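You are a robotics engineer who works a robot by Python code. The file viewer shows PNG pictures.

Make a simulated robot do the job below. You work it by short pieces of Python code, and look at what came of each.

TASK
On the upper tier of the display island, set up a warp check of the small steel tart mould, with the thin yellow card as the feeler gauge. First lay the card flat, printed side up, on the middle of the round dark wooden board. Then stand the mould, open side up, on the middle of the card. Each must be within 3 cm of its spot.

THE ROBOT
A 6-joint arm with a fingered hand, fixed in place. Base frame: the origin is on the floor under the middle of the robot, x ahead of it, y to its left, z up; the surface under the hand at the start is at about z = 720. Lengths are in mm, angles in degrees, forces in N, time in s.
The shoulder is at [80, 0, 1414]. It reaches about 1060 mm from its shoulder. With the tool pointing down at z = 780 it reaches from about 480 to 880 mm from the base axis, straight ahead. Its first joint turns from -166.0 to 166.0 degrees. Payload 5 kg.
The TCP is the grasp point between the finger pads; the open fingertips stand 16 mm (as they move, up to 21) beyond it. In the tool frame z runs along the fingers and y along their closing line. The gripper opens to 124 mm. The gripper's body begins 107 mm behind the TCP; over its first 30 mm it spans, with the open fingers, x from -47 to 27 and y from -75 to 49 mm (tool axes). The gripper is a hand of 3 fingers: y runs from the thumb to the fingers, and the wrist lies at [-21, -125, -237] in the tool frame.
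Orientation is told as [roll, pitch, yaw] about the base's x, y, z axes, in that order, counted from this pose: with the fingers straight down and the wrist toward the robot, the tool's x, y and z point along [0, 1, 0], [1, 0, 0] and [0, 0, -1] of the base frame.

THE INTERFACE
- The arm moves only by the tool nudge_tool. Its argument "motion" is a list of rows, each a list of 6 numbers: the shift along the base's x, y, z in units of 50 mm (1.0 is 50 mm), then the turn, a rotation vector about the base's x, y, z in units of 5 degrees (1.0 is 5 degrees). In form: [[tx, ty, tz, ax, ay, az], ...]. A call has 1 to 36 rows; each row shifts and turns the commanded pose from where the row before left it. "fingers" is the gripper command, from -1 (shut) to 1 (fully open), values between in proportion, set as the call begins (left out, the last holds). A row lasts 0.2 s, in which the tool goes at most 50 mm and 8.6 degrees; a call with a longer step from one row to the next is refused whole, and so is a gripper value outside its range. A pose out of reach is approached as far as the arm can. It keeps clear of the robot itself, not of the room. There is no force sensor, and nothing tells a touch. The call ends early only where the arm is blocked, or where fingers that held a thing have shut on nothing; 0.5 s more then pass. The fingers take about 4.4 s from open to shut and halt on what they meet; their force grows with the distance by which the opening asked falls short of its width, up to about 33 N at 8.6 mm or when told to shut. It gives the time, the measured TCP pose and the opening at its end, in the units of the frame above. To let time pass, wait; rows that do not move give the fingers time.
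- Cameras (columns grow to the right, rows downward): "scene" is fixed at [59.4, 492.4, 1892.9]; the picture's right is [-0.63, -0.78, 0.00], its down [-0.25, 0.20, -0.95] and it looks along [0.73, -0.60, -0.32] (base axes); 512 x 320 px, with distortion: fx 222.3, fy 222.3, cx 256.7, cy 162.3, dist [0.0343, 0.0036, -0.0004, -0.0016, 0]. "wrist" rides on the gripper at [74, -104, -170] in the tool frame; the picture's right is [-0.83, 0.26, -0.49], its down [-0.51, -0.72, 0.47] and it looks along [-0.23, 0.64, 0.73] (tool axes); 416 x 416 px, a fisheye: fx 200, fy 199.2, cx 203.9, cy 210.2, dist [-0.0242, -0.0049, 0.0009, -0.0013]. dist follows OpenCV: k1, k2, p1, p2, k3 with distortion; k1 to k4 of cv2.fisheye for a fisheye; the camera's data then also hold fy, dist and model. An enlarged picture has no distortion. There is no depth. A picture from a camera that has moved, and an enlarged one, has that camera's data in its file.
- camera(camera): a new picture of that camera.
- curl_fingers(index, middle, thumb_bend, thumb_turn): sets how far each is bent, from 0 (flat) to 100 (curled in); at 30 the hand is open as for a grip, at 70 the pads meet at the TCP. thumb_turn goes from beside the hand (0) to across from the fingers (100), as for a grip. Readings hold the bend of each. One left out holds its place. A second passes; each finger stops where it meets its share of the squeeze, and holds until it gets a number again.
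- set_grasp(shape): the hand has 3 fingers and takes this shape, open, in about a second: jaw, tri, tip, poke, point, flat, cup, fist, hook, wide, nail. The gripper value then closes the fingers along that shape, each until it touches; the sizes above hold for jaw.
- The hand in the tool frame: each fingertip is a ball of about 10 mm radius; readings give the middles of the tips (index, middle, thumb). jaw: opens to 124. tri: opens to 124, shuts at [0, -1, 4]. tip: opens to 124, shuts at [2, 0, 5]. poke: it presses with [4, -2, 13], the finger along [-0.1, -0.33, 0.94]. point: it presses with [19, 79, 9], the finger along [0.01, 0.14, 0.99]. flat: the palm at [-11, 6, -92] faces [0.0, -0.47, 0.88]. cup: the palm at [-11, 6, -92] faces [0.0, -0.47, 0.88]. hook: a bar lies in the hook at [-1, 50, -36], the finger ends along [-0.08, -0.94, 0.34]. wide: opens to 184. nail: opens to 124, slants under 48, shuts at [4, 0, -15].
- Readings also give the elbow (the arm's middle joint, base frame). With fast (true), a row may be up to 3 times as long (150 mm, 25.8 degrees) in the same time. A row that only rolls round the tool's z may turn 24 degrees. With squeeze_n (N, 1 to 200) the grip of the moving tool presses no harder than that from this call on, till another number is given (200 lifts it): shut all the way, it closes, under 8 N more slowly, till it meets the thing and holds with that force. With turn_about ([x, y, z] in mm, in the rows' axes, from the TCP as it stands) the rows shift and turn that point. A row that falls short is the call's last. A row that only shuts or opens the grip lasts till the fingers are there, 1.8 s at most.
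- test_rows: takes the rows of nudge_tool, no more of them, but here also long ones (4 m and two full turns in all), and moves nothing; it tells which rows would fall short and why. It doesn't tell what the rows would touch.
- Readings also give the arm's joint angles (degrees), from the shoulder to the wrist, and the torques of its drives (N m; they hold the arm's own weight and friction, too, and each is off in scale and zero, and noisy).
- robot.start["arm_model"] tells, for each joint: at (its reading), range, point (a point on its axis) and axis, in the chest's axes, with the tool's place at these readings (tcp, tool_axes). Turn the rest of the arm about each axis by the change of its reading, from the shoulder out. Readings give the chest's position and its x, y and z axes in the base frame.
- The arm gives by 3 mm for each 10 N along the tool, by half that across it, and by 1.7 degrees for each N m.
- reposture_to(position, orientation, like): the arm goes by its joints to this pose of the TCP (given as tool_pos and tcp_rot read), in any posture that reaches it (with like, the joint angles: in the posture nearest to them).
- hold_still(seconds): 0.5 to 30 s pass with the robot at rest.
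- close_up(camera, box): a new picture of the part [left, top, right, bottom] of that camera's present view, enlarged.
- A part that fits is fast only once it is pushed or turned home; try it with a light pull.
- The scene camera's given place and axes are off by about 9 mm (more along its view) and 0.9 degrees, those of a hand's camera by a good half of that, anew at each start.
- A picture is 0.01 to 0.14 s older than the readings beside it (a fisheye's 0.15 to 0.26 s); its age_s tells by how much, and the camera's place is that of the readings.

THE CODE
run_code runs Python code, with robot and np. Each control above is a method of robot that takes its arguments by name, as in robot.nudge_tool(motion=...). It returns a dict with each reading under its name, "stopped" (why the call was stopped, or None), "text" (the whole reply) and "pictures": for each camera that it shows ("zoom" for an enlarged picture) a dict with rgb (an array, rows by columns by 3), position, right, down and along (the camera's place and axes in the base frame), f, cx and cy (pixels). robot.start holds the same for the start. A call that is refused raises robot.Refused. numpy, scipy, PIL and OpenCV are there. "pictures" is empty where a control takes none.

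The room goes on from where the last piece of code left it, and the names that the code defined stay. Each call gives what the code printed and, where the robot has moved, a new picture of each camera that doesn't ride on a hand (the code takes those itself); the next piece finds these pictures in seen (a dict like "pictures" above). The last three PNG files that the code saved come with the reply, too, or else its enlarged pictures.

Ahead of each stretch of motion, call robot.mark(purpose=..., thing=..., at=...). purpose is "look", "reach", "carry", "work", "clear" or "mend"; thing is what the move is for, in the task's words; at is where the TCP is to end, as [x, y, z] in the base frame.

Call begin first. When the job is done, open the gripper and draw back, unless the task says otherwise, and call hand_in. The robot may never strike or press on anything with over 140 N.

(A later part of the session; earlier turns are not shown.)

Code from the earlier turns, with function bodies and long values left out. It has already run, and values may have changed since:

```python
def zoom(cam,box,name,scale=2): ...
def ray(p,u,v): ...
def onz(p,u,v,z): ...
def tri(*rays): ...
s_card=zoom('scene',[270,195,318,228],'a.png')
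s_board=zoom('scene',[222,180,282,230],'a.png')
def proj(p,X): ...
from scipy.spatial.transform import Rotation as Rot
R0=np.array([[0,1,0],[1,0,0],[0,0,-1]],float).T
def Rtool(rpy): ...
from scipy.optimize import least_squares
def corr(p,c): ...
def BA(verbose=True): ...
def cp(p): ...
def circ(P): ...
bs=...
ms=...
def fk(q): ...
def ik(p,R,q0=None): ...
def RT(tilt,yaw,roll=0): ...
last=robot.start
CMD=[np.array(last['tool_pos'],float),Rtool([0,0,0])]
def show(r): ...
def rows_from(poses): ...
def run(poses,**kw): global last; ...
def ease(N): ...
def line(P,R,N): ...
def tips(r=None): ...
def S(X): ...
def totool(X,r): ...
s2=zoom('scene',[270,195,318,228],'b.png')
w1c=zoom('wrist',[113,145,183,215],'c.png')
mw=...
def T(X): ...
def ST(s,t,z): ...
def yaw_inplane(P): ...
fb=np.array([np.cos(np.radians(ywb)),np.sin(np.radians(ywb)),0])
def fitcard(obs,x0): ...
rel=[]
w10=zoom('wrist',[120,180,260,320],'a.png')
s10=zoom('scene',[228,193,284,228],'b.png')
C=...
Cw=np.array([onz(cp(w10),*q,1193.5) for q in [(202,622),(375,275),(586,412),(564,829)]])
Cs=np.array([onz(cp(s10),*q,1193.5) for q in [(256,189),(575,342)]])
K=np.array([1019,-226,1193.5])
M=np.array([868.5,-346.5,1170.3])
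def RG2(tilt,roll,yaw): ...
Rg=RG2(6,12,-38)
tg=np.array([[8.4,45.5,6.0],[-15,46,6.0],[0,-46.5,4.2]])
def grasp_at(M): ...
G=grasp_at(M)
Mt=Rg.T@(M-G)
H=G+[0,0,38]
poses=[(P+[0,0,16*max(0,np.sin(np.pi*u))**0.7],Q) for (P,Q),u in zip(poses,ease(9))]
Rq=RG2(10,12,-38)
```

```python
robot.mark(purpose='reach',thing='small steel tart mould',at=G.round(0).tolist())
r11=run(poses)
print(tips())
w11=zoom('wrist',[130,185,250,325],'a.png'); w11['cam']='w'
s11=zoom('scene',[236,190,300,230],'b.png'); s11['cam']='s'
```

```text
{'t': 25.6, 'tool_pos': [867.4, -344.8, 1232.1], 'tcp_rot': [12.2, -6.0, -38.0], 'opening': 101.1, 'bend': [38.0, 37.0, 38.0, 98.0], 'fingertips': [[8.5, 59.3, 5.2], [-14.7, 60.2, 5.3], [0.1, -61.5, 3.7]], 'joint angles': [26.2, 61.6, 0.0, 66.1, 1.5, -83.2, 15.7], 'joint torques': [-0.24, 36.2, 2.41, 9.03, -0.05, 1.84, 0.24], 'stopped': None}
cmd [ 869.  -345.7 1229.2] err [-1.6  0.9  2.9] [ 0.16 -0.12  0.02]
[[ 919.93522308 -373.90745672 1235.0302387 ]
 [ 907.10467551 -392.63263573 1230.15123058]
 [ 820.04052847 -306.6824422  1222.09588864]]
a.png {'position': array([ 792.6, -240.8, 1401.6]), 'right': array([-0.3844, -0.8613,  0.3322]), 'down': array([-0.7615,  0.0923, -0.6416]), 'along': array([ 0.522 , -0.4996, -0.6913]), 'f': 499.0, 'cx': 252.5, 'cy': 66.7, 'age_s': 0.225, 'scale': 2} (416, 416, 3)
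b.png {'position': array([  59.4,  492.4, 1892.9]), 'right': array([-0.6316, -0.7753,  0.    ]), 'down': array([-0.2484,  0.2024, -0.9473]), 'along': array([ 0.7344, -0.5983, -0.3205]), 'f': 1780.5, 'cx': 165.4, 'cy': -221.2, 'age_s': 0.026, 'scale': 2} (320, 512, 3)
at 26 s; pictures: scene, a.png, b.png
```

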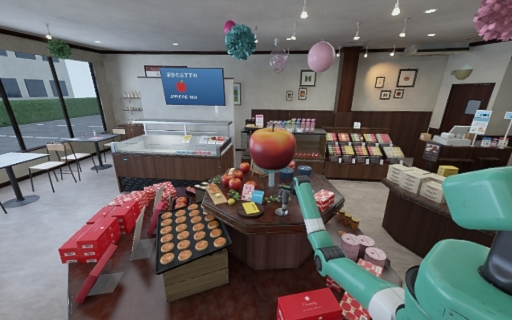

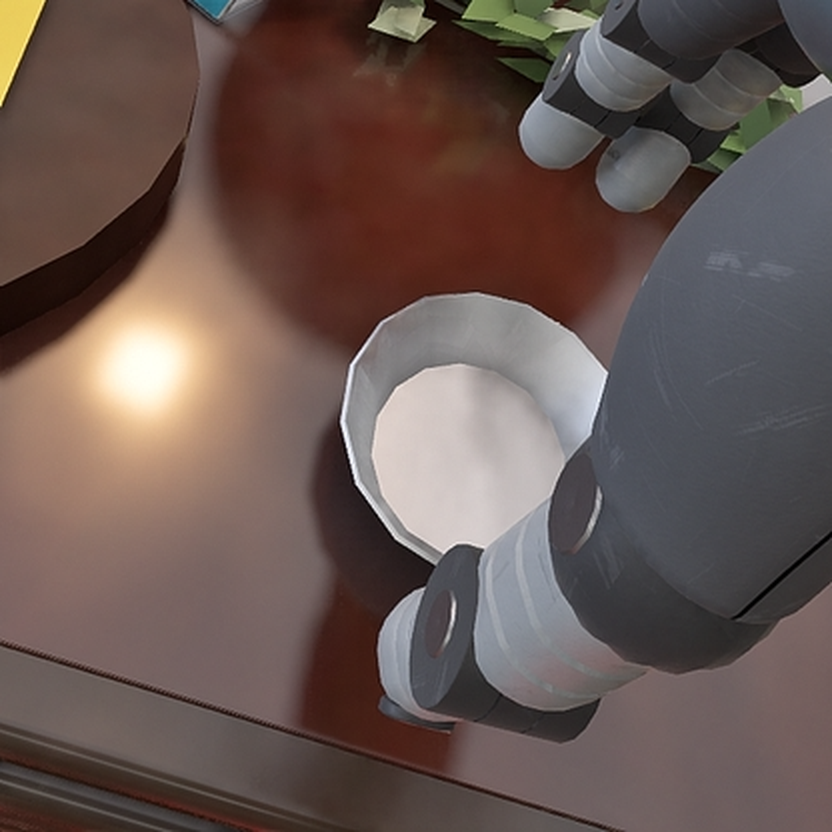

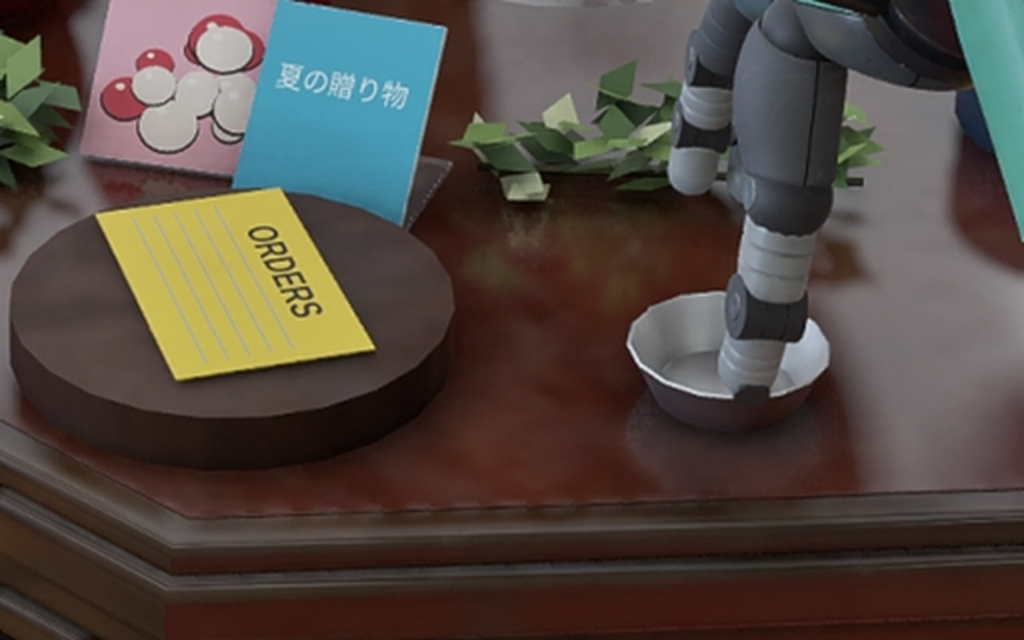

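```python
m11=[(384,319),(425,297),(475,292),(527,303),(574,332),(607,372),(350,366),(340,423),(354,482),(391,534),(436,565)]
for h in (19,21,23): print(h,circ([onz(cp(w11),*q,1170.3+h) for q in m11]),circ([onz(cp(w1c),*q,1170.3+h) for q in mw]),circ([onz(cp(s_card),*q,1170.3+h) for q in ms]))
print([S(onz(cp(w11),*q,1169.5)) for q in [(0,641),(622,829)]])
print([proj(cp(s11),x).round(0) for x in tips()],[proj(cp(w11),x).round(0) for x in tips()])
Cs=np.array([onz(cp(s11),*q,1193.8) for q in [(176,379),(95,214),(280,187),(375,349)]]); print(Cs.round(1),Cs.mean(0))
```

```text
19 (array([ 868.5, -349.3]), np.float64(37.7), np.float64(0.2)) (array([ 872.2, -348.7]), np.float64(38.8), np.float64(0.56)) (array([ 871.7, -348.5]), np.float64(37.5), np.float64(0.4))
21 (array([ 867.8, -348.3]), np.float64(37.3), np.float64(0.19)) (array([ 868.1, -346.6]), np.float64(38.1), np.float64(0.55)) (array([ 869.4, -346.1]), np.float64(37.4), np.float64(0.39))
23 (array([ 867.1, -347.3]), np.float64(37.0), np.float64(0.19)) (array([ 864. , -344.5]), np.float64(37.3), np.float64(0.54)) (array([ 867.1, -343.7]), np.float64(37.3), np.float64(0.39))
[np.float64(-0.9725243943442924), np.float64(-1.12164834986336)]
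[array([691., 166.]), array([749., 175.]), array([750., 362.])] [array([559., 133.]), array([633., 177.]), array([445., 652.])]
[[ 973.9 -167.7 1193.8]
 [1091.6 -214.4 1193.8]
 [1063.5 -285.5 1193.8]
 [ 944.8 -237.7 1193.8]] [1018.45956456 -226.32047509 1193.8       ]
at 26 s; pictures: none, as the robot has not moved
```

```python
M=np.array([868.2,-347.3,1170.3]); G=grasp_at(M)+[0.5,-0.3,-0.5]
robot.mark(purpose='reach',thing='small steel tart mould',at=G.round(0).tolist())
p0=CMD[0].copy()
r12=run([(p0+(G-p0)*u,Rg) for u in (0.2,0.5,0.78,0.94,1)])
print(tips()-M)
w12=zoom('wrist',[130,185,250,325],'a.png'); w12['cam']='w'
s12=zoom('scene',[266,196,302,222],'b.png'); s12['cam']='s'
```

```text
{'t': 26.9, 'tool_pos': [869.5, -346.6, 1192.7], 'tcp_rot': [11.9, -6.1, -37.8], 'opening': 101.1, 'bend': [38.0, 37.0, 38.0, 98.0], 'fingertips': [[8.5, 59.3, 5.2], [-14.7, 60.2, 5.3], [0.1, -61.5, 3.7]], 'joint angles': [26.3, 58.7, 0.0, 65.4, 1.5, -79.7, 15.4], 'joint torques': [0.2, 35.4, 2.93, 8.85, 0.17, 1.67, 0.27], 'stopped': None}
cmd [ 869.2 -346.8 1190.7] err [0.3 0.2 2. ] [-0.14 -0.02  0.19]
[[ 53.92590115 -28.23761037  25.38483413]
 [ 41.14169894 -47.02539263  20.62632475]
 [-46.18953119  38.62607091  12.28527941]]
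a.png {'position': array([ 794.2, -244. , 1361.4]), 'right': array([-0.3825, -0.8614,  0.3341]), 'down': array([-0.7641,  0.0917, -0.6385]), 'along': array([ 0.5194, -0.4996, -0.6933]), 'f': 499.0, 'cx': 252.5, 'cy': 66.7, 'age_s': 0.227, 'scale': 2} (416, 416, 3)
b.png {'position': array([  59.4,  492.4, 1892.9]), 'right': array([-0.6316, -0.7753,  0.    ]), 'down': array([-0.2484,  0.2024, -0.9473]), 'along': array([ 0.7344, -0.5983, -0.3205]), 'f': 2740.7, 'cx': -80.4, 'cy': -414.9, 'age_s': 0.027, 'scale': 2} (320, 512, 3)
at 27 s; pictures: scene, a.png, b.png
```

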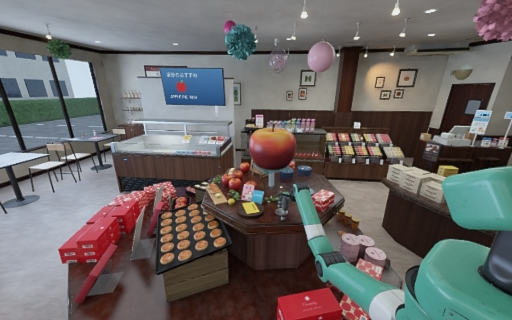

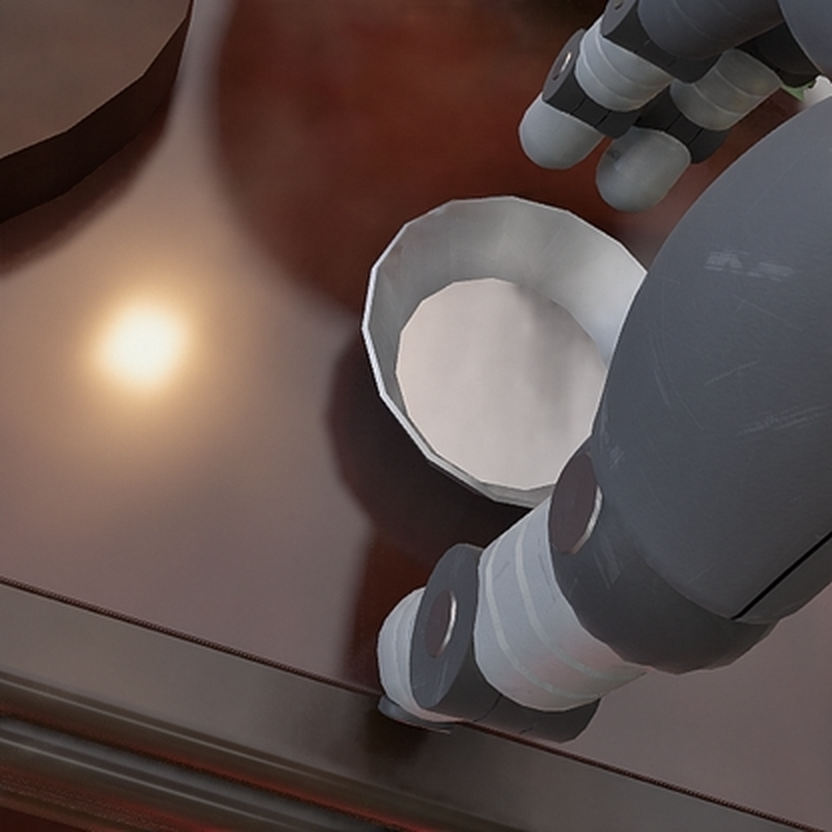

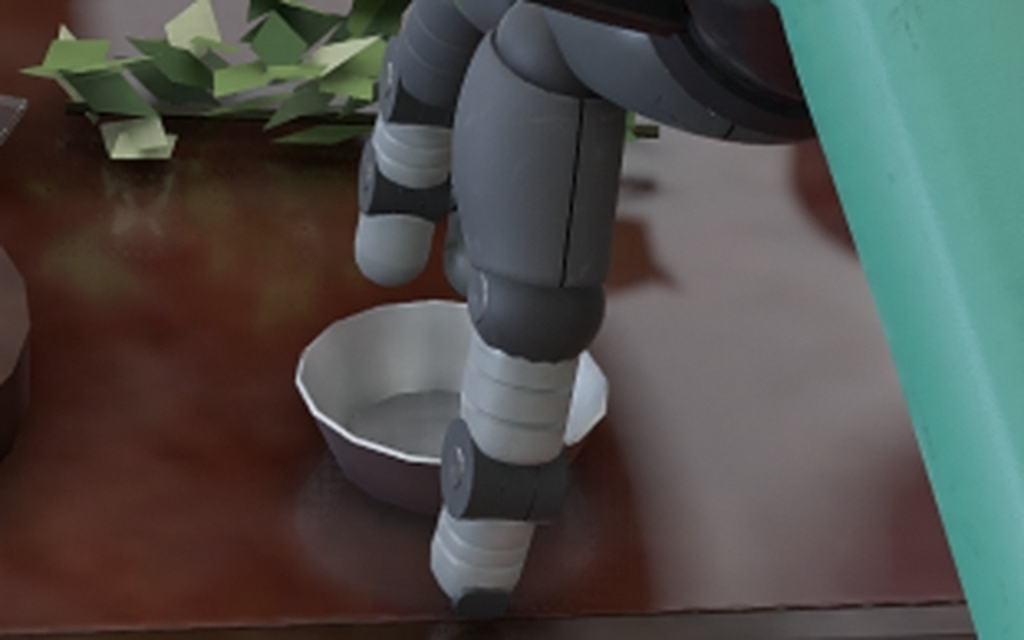

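```python
r13=run([(G,Rg)],fingers=-1,squeeze_n=8)
print(tips()-M)
w13=zoom('wrist',[130,185,250,325],'a.png'); w13['cam']='w'
s13=zoom('scene',[266,196,302,222],'b.png'); s13['cam']='s'
```

```text
{'t': 29.2, 'tool_pos': [869.7, -346.5, 1193.2], 'tcp_rot': [11.9, -6.2, -37.8], 'opening': 63.2, 'bend': [50.0, 50.0, 50.0, 100.0], 'fingertips': [[9.1, 41.2, 4.2], [-16.1, 41.7, 5.2], [0.3, -43.4, 3.4]], 'joint angles': [26.3, 58.7, 0.0, 65.5, 1.5, -79.7, 15.4], 'joint torques': [0.57, 34.73, 2.61, 8.86, 0.02, 1.66, 0.23], 'stopped': None}
cmd [ 869.2 -346.8 1190.7] err [0.5 0.3 2.5] [-0.2  -0.1   0.19]
[[ 40.04295624 -16.73169971  25.12935634]
 [ 25.97572225 -36.76614239  19.0446185 ]
 [-31.70389331  27.81437947  14.96685618]]
a.png {'position': array([ 794.1, -243.9, 1361.7]), 'right': array([-0.383 , -0.8612,  0.334 ]), 'down': array([-0.763 ,  0.0912, -0.6398]), 'along': array([ 0.5206, -0.5   , -0.6921]), 'f': 499.0, 'cx': 252.5, 'cy': 66.7, 'age_s': 0.229, 'scale': 2} (416, 416, 3)
b.png {'position': array([  59.4,  492.4, 1892.9]), 'right': array([-0.6316, -0.7753,  0.    ]), 'down': array([-0.2484,  0.2024, -0.9473]), 'along': array([ 0.7344, -0.5983, -0.3205]), 'f': 2740.7, 'cx': -80.4, 'cy': -414.9, 'age_s': 0.029, 'scale': 2} (320, 512, 3)
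at 29 s; pictures: scene, a.png, b.png
```

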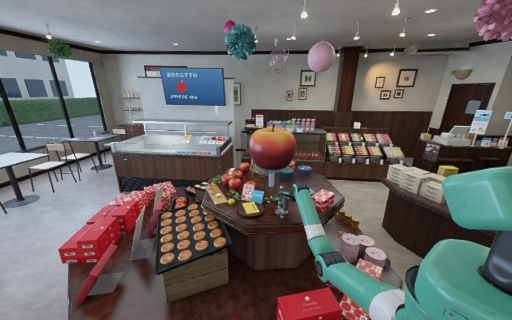

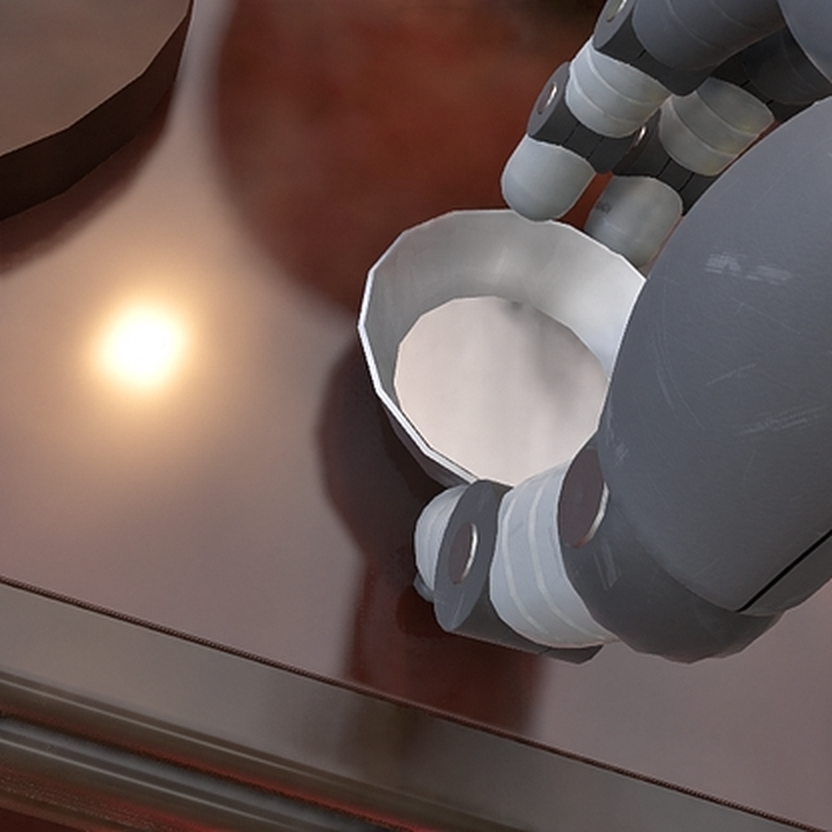

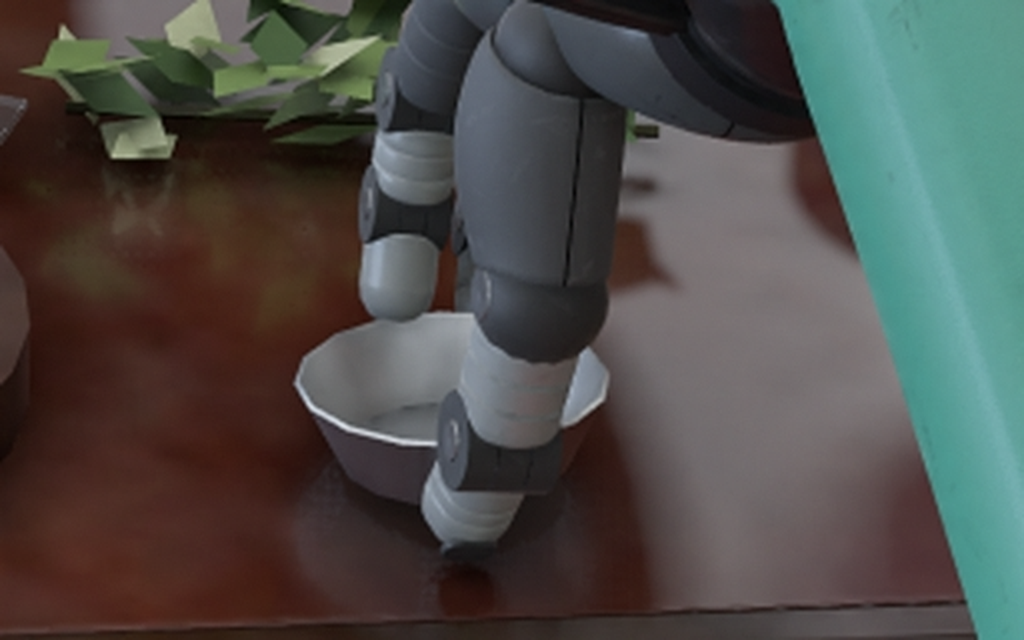

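```python
def fitrim(obs,x0,Rr=37.4):
    def frame(x): return Rot.from_rotvec(np.radians([x[3],x[4],0])).as_matrix()
    def f(x):
        nn=frame(x)[:,2]; r=[]
        for p,qs in obs:
            for qq in qs:
                o,d=ray(cp(p),*qq); X=o+d*((x[:3]-o)@nn)/(d@nn); r.append(np.linalg.norm(X-x[:3])-Rr)
        return r
    s=least_squares(f,x0); print('rim',s.x.round(1),'rms',np.std(s.fun).round(2)); return s.x[:3],frame(s.x)
fitrim([(w12,[(372,266),(403,224),(452,200),(510,196),(569,211),(620,242),(361,329),(380,396),(425,458),(494,502)]),(s12,[(296,378),(304,347),(335,322),(379,305),(432,300),(311,414),(352,443),(410,461),(609,398),(600,366),(596,430)])],np.r_[M+[0,0,21],0,0])
cr,Fr=fitrim([(w13,[(369,270),(401,232),(452,211),(512,209),(572,226),(624,257),(357,328),(376,391),(423,449)]),(s13,[(294,382),(303,354),(334,330),(437,311),(310,412),(352,436),(412,447),(611,386),(600,358),(598,414)])],np.r_[M+[0,0,21],0,0])
for t in tips():
    l=Fr.T@(t-cr); print(np.hypot(*l[:2]).round(1),l[2].round(1),np.degrees(np.arctan2(l[2],np.hypot(*l[:2])-37.2)).round(0))
z1=zoom('wrist',[195,200,245,250],'a.png'); z2=zoom('wrist',[170,250,220,300],'b.png')
```

```text
rim [ 871.5 -348.6 1188.8   -0.7   -1.2] rms 0.4
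rim [ 870.7 -347.6 1190.3    1.     4.7] rms 0.62
40.4 8.5 69.0
43.4 1.6 14.0
43.8 -8.4 -52.0
a.png {'position': array([ 794.1, -243.9, 1361.7]), 'right': array([-0.383 , -0.8612,  0.334 ]), 'down': array([-0.763 ,  0.0912, -0.6398]), 'along': array([ 0.5206, -0.5   , -0.6921]), 'f': 1551.9, 'cx': 78.3, 'cy': 88.7, 'age_s': 0.229, 'scale': 2} (416, 416, 3)
b.png {'position': array([ 794.1, -243.9, 1361.7]), 'right': array([-0.383 , -0.8612,  0.334 ]), 'down': array([-0.763 ,  0.0912, -0.6398]), 'along': array([ 0.5206, -0.5   , -0.6921]), 'f': 1436.9, 'cx': 278.1, 'cy': -292.0, 'age_s': 0.229, 'scale': 2} (416, 416, 3)
at 29 s; pictures: a.png, b.png
```

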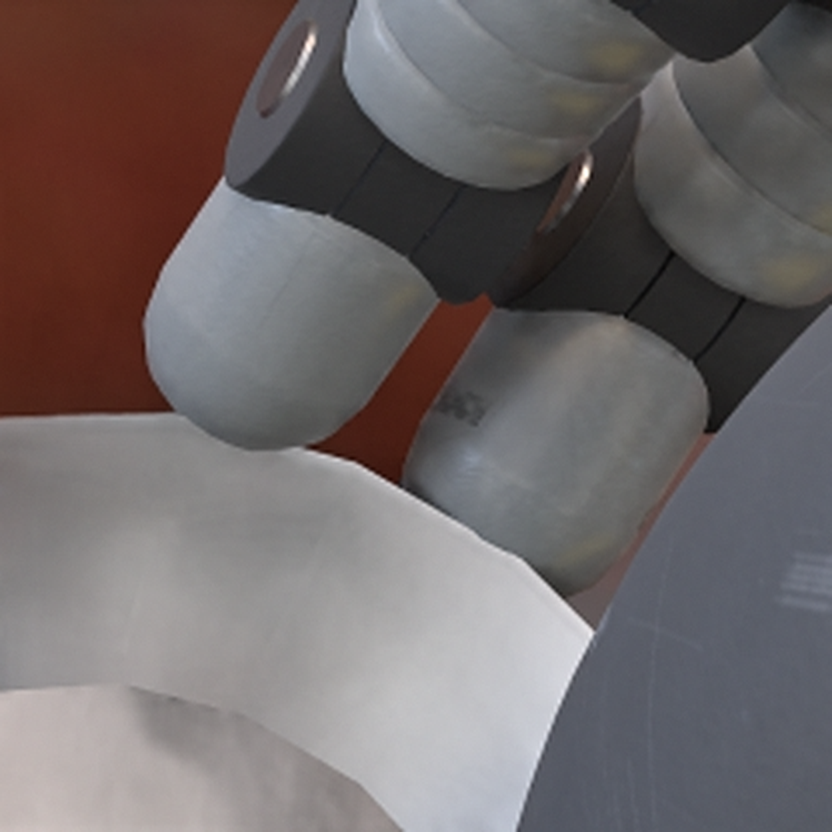

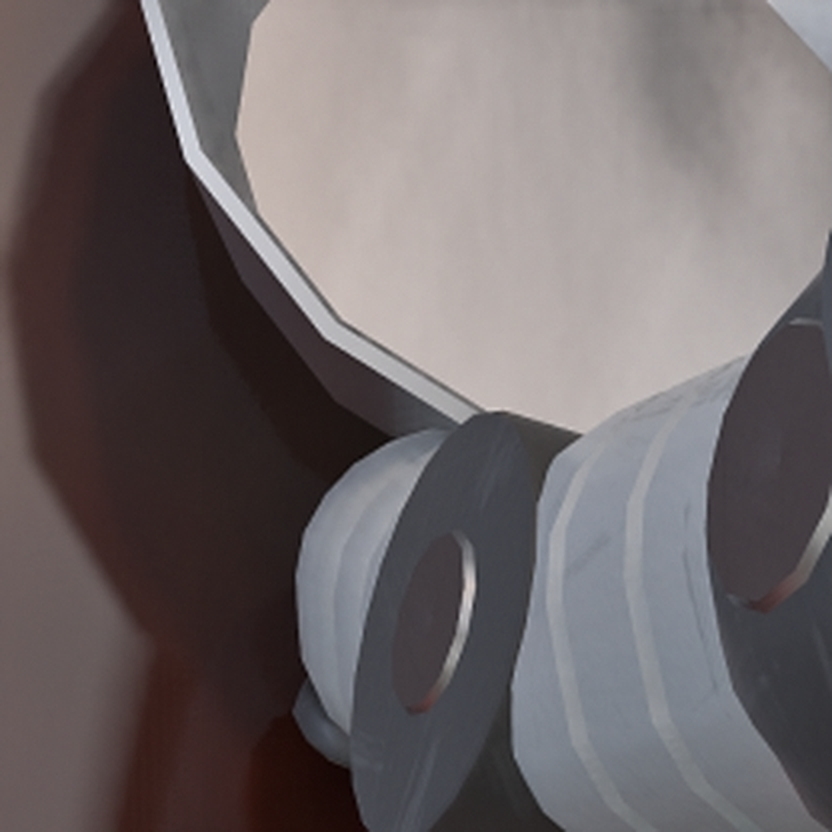

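```python
tl=np.array(r13['fingertips'])
Rg2=RG2(4,9,-38)
mid=np.array([-2,-0.5,4.5])
G2=G+Rg@mid-Rg2@mid+[0.7,-0.5,0]
G2[2]=(G+Rg@tl[2])[2]-2.7-(Rg2@tl[2])[2]
print(G2-G,(G2+[0.5,0.3,2.4]+tl@Rg2.T-M).round(1))
robot.mark(purpose='mend',thing='small steel tart mould',at=G2.round(0).tolist())
r14=run([(G,Rg),(G,Rg)]+line(G2,Rg2,3),fingers=0.32)
print(tips()-M)
```

```text
[ 0.99086464 -0.4090687  -4.15141175] [[ 41.  -17.5  18.9]
 [ 26.4 -37.5  14. ]
 [-30.9  27.5  12.4]]
{'t': 31.5, 'tool_pos': [869.7, -347.1, 1189.0], 'tcp_rot': [8.9, -3.9, -38.2], 'opening': 79.3, 'bend': [44.0, 43.0, 45.0, 99.0], 'fingertips': [[9.2, 49.5, 4.8], [-16.2, 51.7, 4.6], [0.7, -50.5, 2.1]], 'joint angles': [25.4, 60.9, 0.0, 61.8, -1.3, -80.9, 15.1], 'joint torques': [-0.33, 33.04, 3.03, 8.61, 0.01, 1.36, 0.26], 'stopped': None}
cmd [ 870.2 -347.3 1186.6] err [-0.5  0.2  2.4] [-0.02  0.14 -0.21]
[[ 46.56732228 -22.75350463  18.75557067]
 [ 32.95409627 -44.01257808  15.18179486]
 [-37.3601766   32.07338991  13.30336305]]
at 32 s; pictures: scene
```

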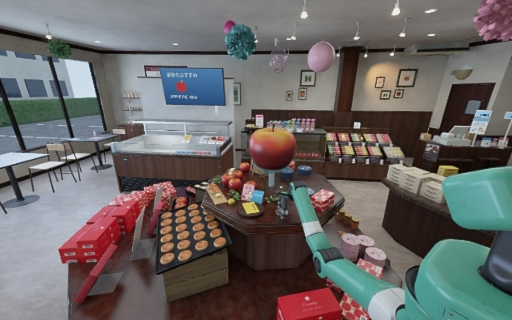

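```python
r15=run([(G2,Rg2)],fingers=-1,squeeze_n=8)
print(tips()-M)
w15=zoom('wrist',[130,185,250,325],'a.png'); w15['cam']='w'
s15=zoom('scene',[266,196,302,222],'b.png'); s15['cam']='s'
z1=zoom('wrist',[195,200,245,250],'c.png')
```

```text
{'t': 33.2, 'tool_pos': [870.4, -346.6, 1188.4], 'tcp_rot': [8.8, -3.8, -38.0], 'opening': 51.8, 'bend': [55.0, 53.0, 54.0, 100.0], 'fingertips': [[9.1, 32.6, 4.8], [-15.2, 35.7, 4.4], [-0.1, -35.1, 3.6]], 'joint angles': [25.4, 60.9, 0.0, 61.7, -1.3, -81.0, 15.1], 'joint torques': [0.26, 34.08, 2.85, 8.72, -0.14, 1.84, 0.18], 'stopped': None}
cmd [ 870.2 -347.3 1186.6] err [0.2 0.7 1.8] [-0.03  0.28 -0.01]
[[ 33.99636222 -11.79803375  16.91657203]
 [ 21.78518999 -32.80941667  13.80706075]
 [-24.93354017  22.47254748  12.20872052]]
a.png {'position': array([ 807.5, -240. , 1360.2]), 'right': array([-0.3671, -0.8518,  0.3736]), 'down': array([-0.8014,  0.0857, -0.592 ]), 'along': array([ 0.4723, -0.5167, -0.7141]), 'f': 499.0, 'cx': 252.5, 'cy': 66.7, 'age_s': 0.222, 'scale': 2} (416, 416, 3)
b.png {'position': array([  59.4,  492.4, 1892.9]), 'right': array([-0.6316, -0.7753,  0.    ]), 'down': array([-0.2484,  0.2024, -0.9473]), 'along': array([ 0.7344, -0.5983, -0.3205]), 'f': 2740.7, 'cx': -80.4, 'cy': -414.9, 'age_s': 0.023, 'scale': 2} (320, 512, 3)
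c.png {'position': array([ 807.5, -240. , 1360.2]), 'right': array([-0.3671, -0.8518,  0.3736]), 'down': array([-0.8014,  0.0857, -0.592 ]), 'along': array([ 0.4723, -0.5167, -0.7141]), 'f': 1551.9, 'cx': 78.3, 'cy': 88.7, 'age_s': 0.222, 'scale': 2} (416, 416, 3)
at 33 s; pictures: scene, a.png, b.png, c.png
```

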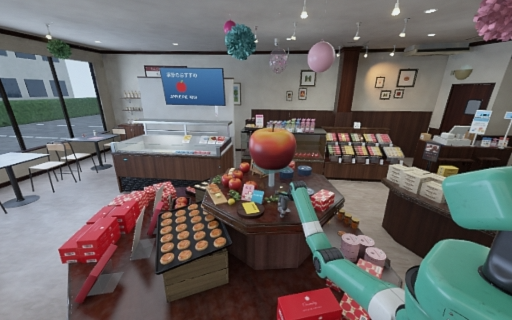

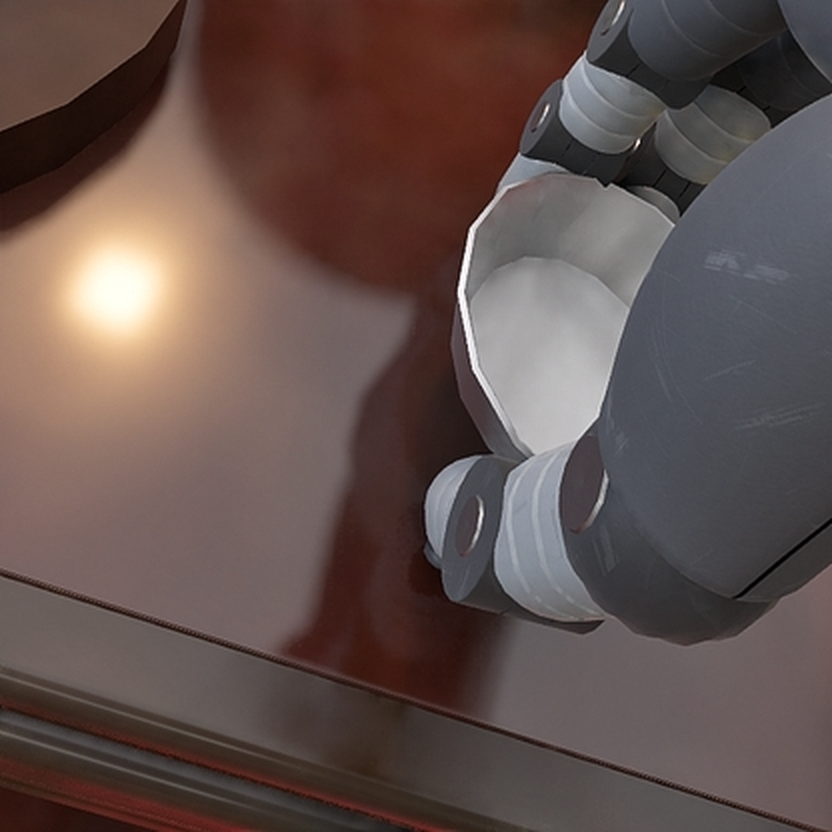

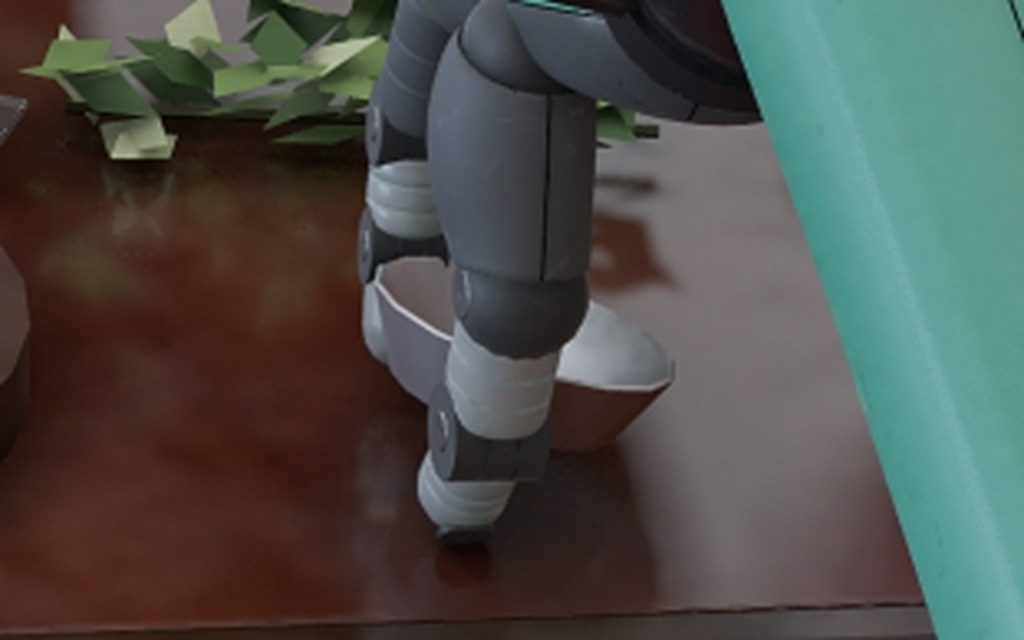

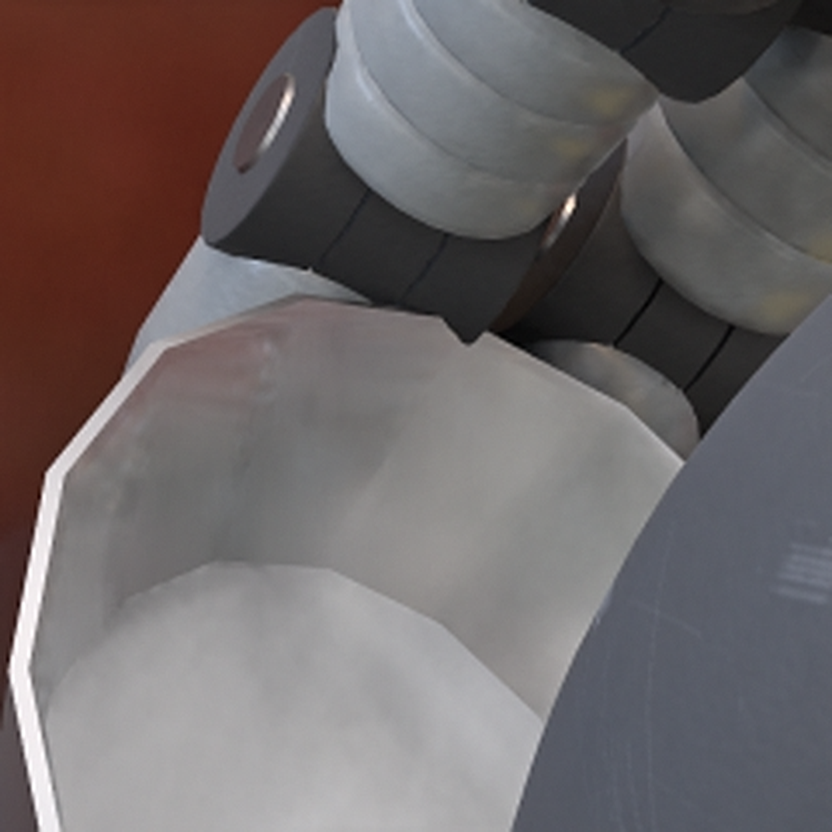

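```python
cr,Fr=fitrim([(w15,[(469,228),(505,188),(552,173),(597,179),(655,207),(457,291),(469,364),(500,426),(528,457)]),(s15,[(374,279),(384,263),(412,256),(385,302),(440,338),(560,382),(610,391),(654,390),(674,377),(668,352),(636,322),(592,301)])],np.r_[M+[-8,-12,30],15,-15])
print(np.degrees(np.arccos(Fr[2,2])),totool(cr,r15))
for t in tips():
    l=Fr.T@(t-cr); print(l.round(1),np.hypot(*l[:2]).round(1),np.degrees(np.arctan2(l[1],l[0])).round(0))
a=np.linspace(0,2*np.pi,37); bot=cr+np.c_[27.6*np.cos(a),27.6*np.sin(a),-20+0*a]@Fr.T; print(bot[:,2].min(),bot[:,2].max())
w16=zoom('wrist',[130,185,250,325],'a.png'); w16['cam']='w'
s16=zoom('scene',[266,196,302,222],'b.png'); s16['cam']='s'
```

```text
rim [ 853.9 -349.8 1214.7   16.4   -3.3] rms 3.46
16.68162527838187 [ -8.39208579  -9.24434743 -28.5627499 ]
[ 46.7 -17.  -26.4] 49.7 -20.0
[ 34.5 -38.  -22.8] 51.3 -48.0
[-12.7  15.  -37.2] 19.6 130.0
1187.5918897636968 1203.4330393757914
a.png {'position': array([ 807.5, -240. , 1360.2]), 'right': array([-0.3671, -0.8518,  0.3736]), 'down': array([-0.8014,  0.0857, -0.592 ]), 'along': array([ 0.4723, -0.5167, -0.7141]), 'f': 499.0, 'cx': 252.5, 'cy': 66.7, 'age_s': 0.222, 'scale': 2} (416, 416, 3)
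b.png {'position': array([  59.4,  492.4, 1892.9]), 'right': array([-0.6316, -0.7753,  0.    ]), 'down': array([-0.2484,  0.2024, -0.9473]), 'along': array([ 0.7344, -0.5983, -0.3205]), 'f': 2740.7, 'cx': -80.4, 'cy': -414.9, 'age_s': 0.023, 'scale': 2} (320, 512, 3)
at 33 s; pictures: a.png, b.png
```

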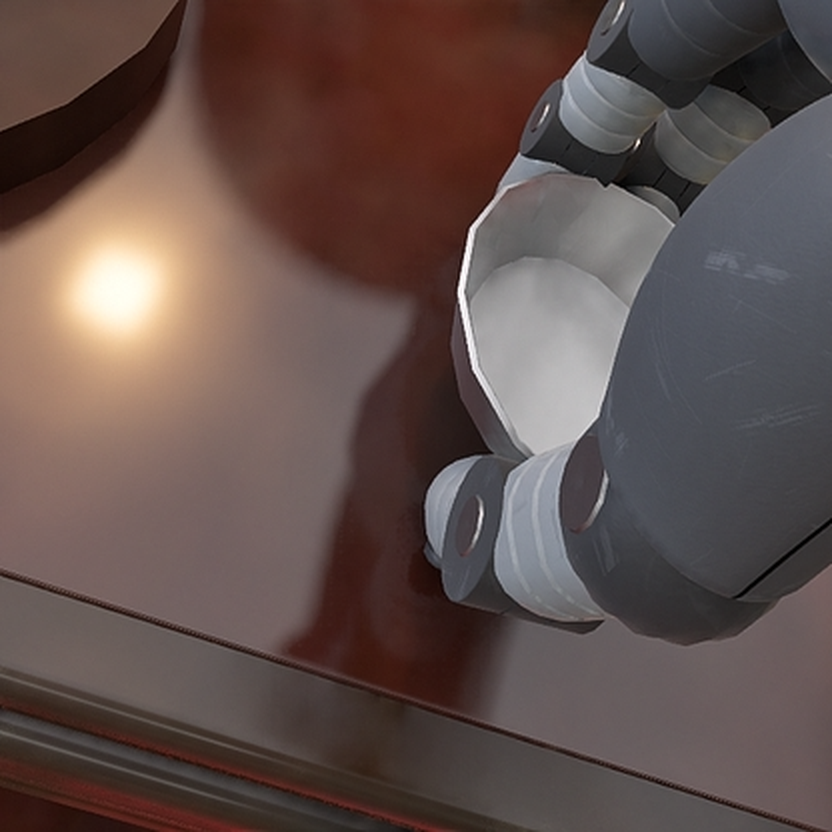

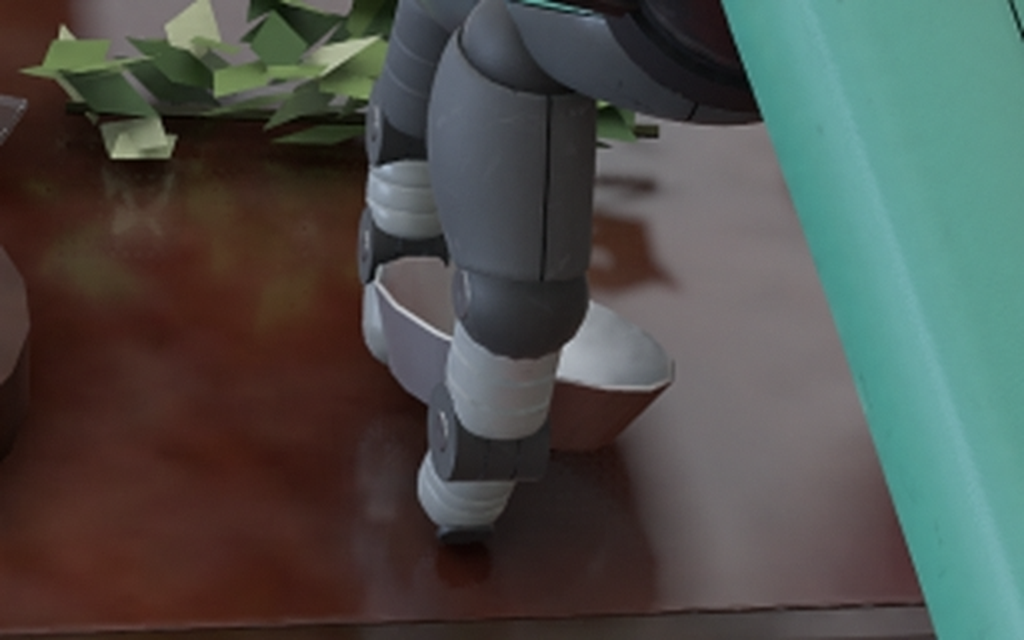

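```python
def projN(p,X):
    d=X-p['position']; z=d@p['along']; s=p.get('scale',1)
    return np.c_[(p['f']*(d@p['right'])/z+p['cx']+.5)*s-.5,(p['f']*(d@p['down'])/z+p['cy']+.5)*s-.5]
AA=np.linspace(0,2*np.pi,721)
def fitrim2(obs,c0_,Rr=37.4,tries=((0,0),(15,-15),(15,15),(-15,-15),(25,-20))):
    def frame(x): return Rot.from_rotvec(np.radians([x[3],x[4],0])).as_matrix()
    ob=[(cp(p),np.array(q,float)) for p,q in obs]
    def f(x):
        X=x[:3]+np.c_[Rr*np.cos(AA),Rr*np.sin(AA),0*AA]@frame(x).T; r=[]
        for p,qs in ob:
            U=projN(p,X); a=U[:-1]; d=U[1:]-a
            for qq in qs:
                t=np.clip(((qq-a)*d).sum(1)/(d*d).sum(1),0,1); D=np.linalg.norm(a+d*t[:,None]-qq,axis=1); i=D.argmin()
                r.append(D[i]*np.sign(d[i,0]*(qq-a[i])[1]-d[i,1]*(qq-a[i])[0]))
        return np.array(r)
    ss=sorted([least_squares(f,np.r_[c0_,t]) for t in tries],key=lambda s:s.cost)
    for s in ss[:2]: print('rim',s.x.round(1),'rms px',np.sqrt(np.mean(s.fun**2)).round(2))
    return ss[0].x[:3],frame(ss[0].x)
ow=(w15,[(469,228),(505,188),(552,173),(597,179),(655,207),(457,291),(469,364),(500,426),(528,457)]); os_=(s15,[(374,279),(384,263),(412,256),(385,302),(440,338),(560,382),(610,391),(654,390),(674,377),(668,352),(636,322),(592,301)])
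fitrim2([ow],M+[-5,-12,28]); 
cr,Fr=fitrim2([ow,os_],M+[-5,-12,28])
print(np.degrees(np.arccos(Fr[2,2])),Fr[:,2],totool(cr,r15),Rtool(r15['tcp_rot']).T@Fr[:,2])
for t in tips():
    l=Fr.T@(t-cr); print(l.round(1),np.hypot(*l[:2]).round(1),np.degrees(np.arctan2(l[1],l[0])).round(0))
bot=cr+np.c_[27.6*np.cos(a),27.6*np.sin(a),-20+0*a]@Fr.T; print(bot[:,2].min(),bot[:,2].max())
fitrim2([(w12,[(372,266),(403,224),(452,200),(510,196),(569,211),(620,242),(361,329),(380,396),(425,458),(494,502)]),(s12,[(296,378),(304,347),(335,322),(379,305),(432,300),(311,414),(352,443),(410,461),(609,398),(600,366),(596,430)])],M+[0,0,20])
```

```text
rim [ 865.1 -358.2 1200.7    7.2   -5. ] rms px 0.68
rim [ 865.1 -358.2 1200.7    7.2   -5. ] rms px 0.68
rim [ 856.5 -351.  1212.2   13.5   -2.2] rms px 11.51
rim [ 856.5 -351.  1212.2   13.5   -2.2] rms px 11.51
13.688776875202867 [-0.03722069 -0.23370241  0.97159549] [ -8.16903013  -6.64416521 -25.8791721 ] [-0.05748562  0.17869085 -0.98222451]
[ 44.8 -13.9 -24.1] 46.9 -17.0
[ 32.5 -35.  -21.8] 47.8 -47.0
[-14.4  18.6 -34.5] 23.5 128.0
1186.2684820579404 1199.3296440016566
rim [ 871.4 -348.5 1189.    -0.7   -1.5] rms px 1.6
rim [ 871.4 -348.5 1189.    -0.7   -1.5] rms px 1.6
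at 33 s; pictures: none, as the robot has not moved
```

```python
robot.mark(purpose='mend',thing='small steel tart mould',at=G2.round(0).tolist())
r17=run([(G2,Rg2)],fingers=0.32)
print(tips()-M)
w17=zoom('wrist',[130,185,250,325],'a.png'); w17['cam']='w'
s17=zoom('scene',[266,196,302,222],'b.png'); s17['cam']='s'
```

```text
{'t': 34.6, 'tool_pos': [870.8, -346.9, 1188.9], 'tcp_rot': [8.9, -3.9, -38.1], 'opening': 84.2, 'bend': [44.0, 44.0, 42.0, 99.0], 'fingertips': [[8.3, 51.9, 4.7], [-16.5, 49.1, 4.9], [0.3, -57.5, 3.7]], 'joint angles': [25.4, 60.9, 0.0, 61.7, -1.3, -80.9, 15.1], 'joint torques': [0.0, 33.6, 2.98, 8.04, -0.04, 1.17, 0.16], 'stopped': None}
cmd [ 870.2 -347.3 1186.6] err [0.6 0.4 2.3] [-0.02  0.14 -0.11]
[[ 49.035558   -24.66585539  18.77845766]
 [ 31.95402531 -42.36813543  14.56294786]
 [-41.81472058  36.32964042  11.08843993]]
a.png {'position': array([ 806.4, -239.8, 1361.5]), 'right': array([-0.3652, -0.8518,  0.3757]), 'down': array([-0.8027,  0.0838, -0.5904]), 'along': array([ 0.4714, -0.5172, -0.7143]), 'f': 499.0, 'cx': 252.5, 'cy': 66.7, 'age_s': 0.223, 'scale': 2} (416, 416, 3)
b.png {'position': array([  59.4,  492.4, 1892.9]), 'right': array([-0.6316, -0.7753,  0.    ]), 'down': array([-0.2484,  0.2024, -0.9473]), 'along': array([ 0.7344, -0.5983, -0.3205]), 'f': 2740.7, 'cx': -80.4, 'cy': -414.9, 'age_s': 0.024, 'scale': 2} (320, 512, 3)
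at 35 s; pictures: scene, a.png, b.png
```

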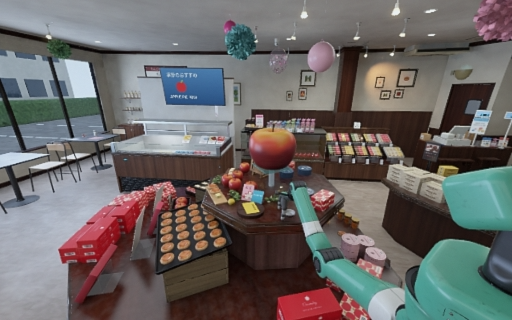

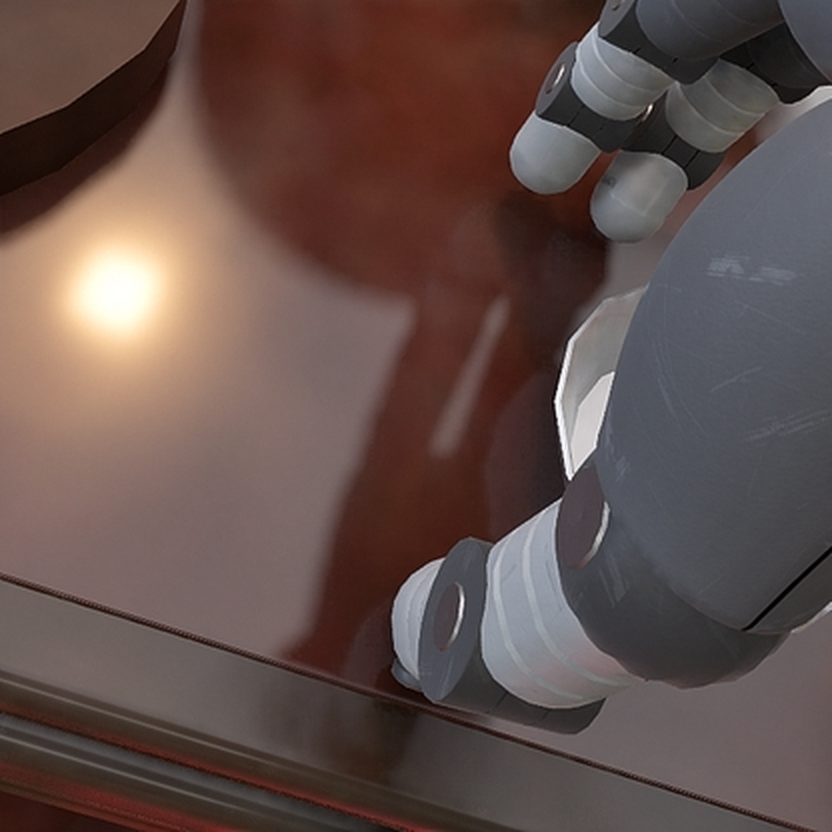

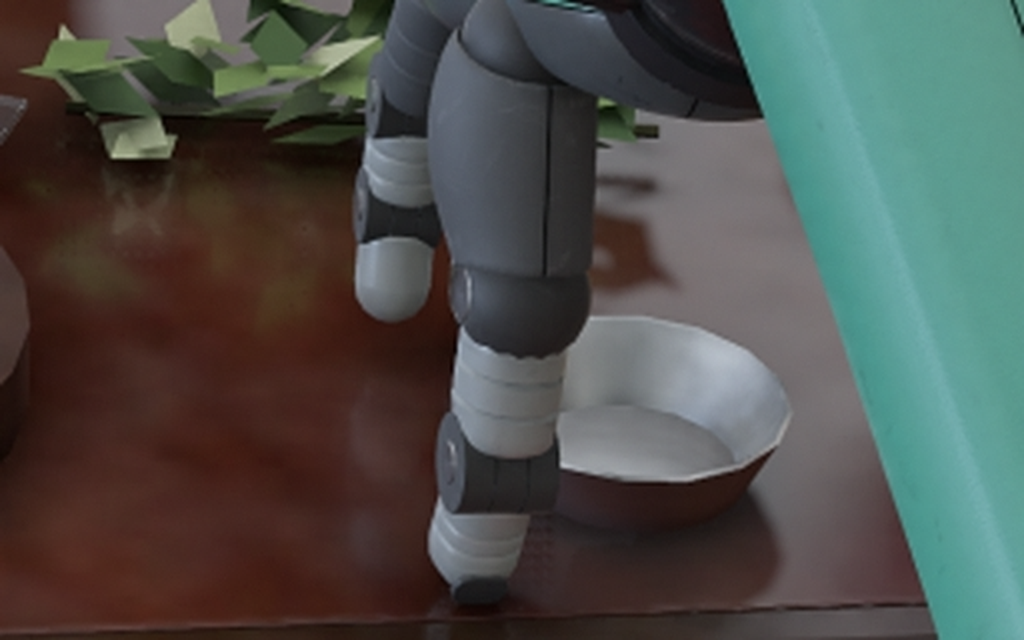

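```python
ow=(w17,[(606,298),(571,339),(554,402),(566,476),(645,287)]); os_=(s17,[(594,316),(633,316),(689,324),(742,345),(779,377),(793,412),(780,447),(743,472),(686,483),(621,480),(563,467)])
cr,Fr=fitrim2([ow,os_],M+[-25,-35,20],tries=((0,0),))
print(circ([onz(cp(s17),*q,1190.3) for q in os_[1]]),circ([onz(cp(s_card),*q,1190.3) for q in ms]),totool(cr,r17),S(cr))
for tilt in (11,12,13):
    for yaw in (-24,-28):
        Rq=RG2(tilt,4,yaw); q,er=ik(K-5*fb+[0,0,25],Rq,last['joint angles']); print(tilt,yaw,q.round(0),round(er,1))
```

```text
rim [ 840.1 -380.1 1187.7   -0.5   -1. ] rms px 1.43
(array([ 837.1, -376.9]), np.float64(38.0), np.float64(0.45)) (array([ 870.5, -347.3]), np.float64(37.4), np.float64(0.4)) [-44.71248905  -3.76944529  -6.04542114] 62.67521179385568
11 -24 [ 14.  85.   0.  12.  -6. -49.  13.] 2.0
11 -28 [ 13.  85.   0.  12. -10. -50.  19.] 1.9
12 -24 [ 14.  82.   0.  18.  -6. -51.  13.] 0.0
12 -28 [ 13.  82.   0.  18. -10. -52.  19.] 0.0
13 -24 [ 14.  79.   0.  24.  -6. -53.  12.] 0.0
13 -28 [ 13.  79.   0.  24. -10. -54.  18.] 0.0
at 35 s; pictures: none, as the robot has not moved
```

```python
M=np.array([838.2,-378.8,1170.3]); Rg3=RG2(3,4,-38)
tl=np.array([[8.7,41,4.8],[-15.7,41.5,4.8],[0.2,-42.5,3.5]])
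G3=M-Rg3@np.array([-2.8,-0.3,0]); G3[2]=M[2]+12.5-1.6-(Rg3@tl[2])[2]
print(G3,(G3+[0,0,1.6]+tl@Rg3.T-M).round(1))
poses=[(P+[0,0,3*max(0,np.sin(np.pi*u))**0.5],Q) for (P,Q),u in zip(line(G3,Rg3,6),ease(6))]; poses[-1]=(G3,Rg3)
robot.mark(purpose='mend',thing='small steel tart mould',at=G3.round(0).tolist())
r18=run(poses,fingers=0.45)
print(tips()-M)
w18=zoom('wrist',[130,185,250,325],'a.png'); w18['cam']='w'
s18=zoom('scene',[270,196,306,222],'b.png'); s18['cam']='s'
```

```text
[ 840.14767698 -376.77709657 1186.8970352 ] [[ 39.9 -16.2  16.2]
 [ 25.4 -35.8  14.5]
 [-31.1  28.4  12.5]]
{'t': 36.2, 'tool_pos': [840.0, -376.8, 1187.7], 'tcp_rot': [4.1, -3.1, -38.3], 'opening': 89.5, 'bend': [41.0, 41.0, 41.0, 99.0], 'fingertips': [[8.5, 54.3, 4.9], [-15.3, 53.8, 5.9], [-0.3, -56.1, 3.2]], 'joint angles': [27.1, 60.1, 0.0, 64.3, -3.8, -84.3, 11.3], 'joint torques': [-0.05, 34.92, 2.93, 8.25, -0.17, 1.51, 0.26], 'stopped': None}
cmd [ 840.1 -376.8 1186.9] err [-0.1 -0.   0.8] [ 0.02 -0.14 -0.29]
[[ 50.0044017  -24.81973371  16.06301064]
 [ 35.05845806 -43.17453038  13.34084092]
 [-42.06881737  36.55574577  11.15762091]]
a.png {'position': array([ 787.2, -258.4, 1357.5]), 'right': array([-0.3468, -0.8258,  0.4449]), 'down': array([-0.8359,  0.057 , -0.5458]), 'along': array([ 0.4253, -0.5611, -0.7101]), 'f': 499.0, 'cx': 252.5, 'cy': 66.7, 'age_s': 0.225, 'scale': 2} (416, 416, 3)
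b.png {'position': array([  59.4,  492.4, 1892.9]), 'right': array([-0.6316, -0.7753,  0.    ]), 'down': array([-0.2484,  0.2024, -0.9473]), 'along': array([ 0.7344, -0.5983, -0.3205]), 'f': 2740.7, 'cx': -129.8, 'cy': -414.9, 'age_s': 0.025, 'scale': 2} (320, 512, 3)
at 36 s; pictures: scene, a.png, b.png
```

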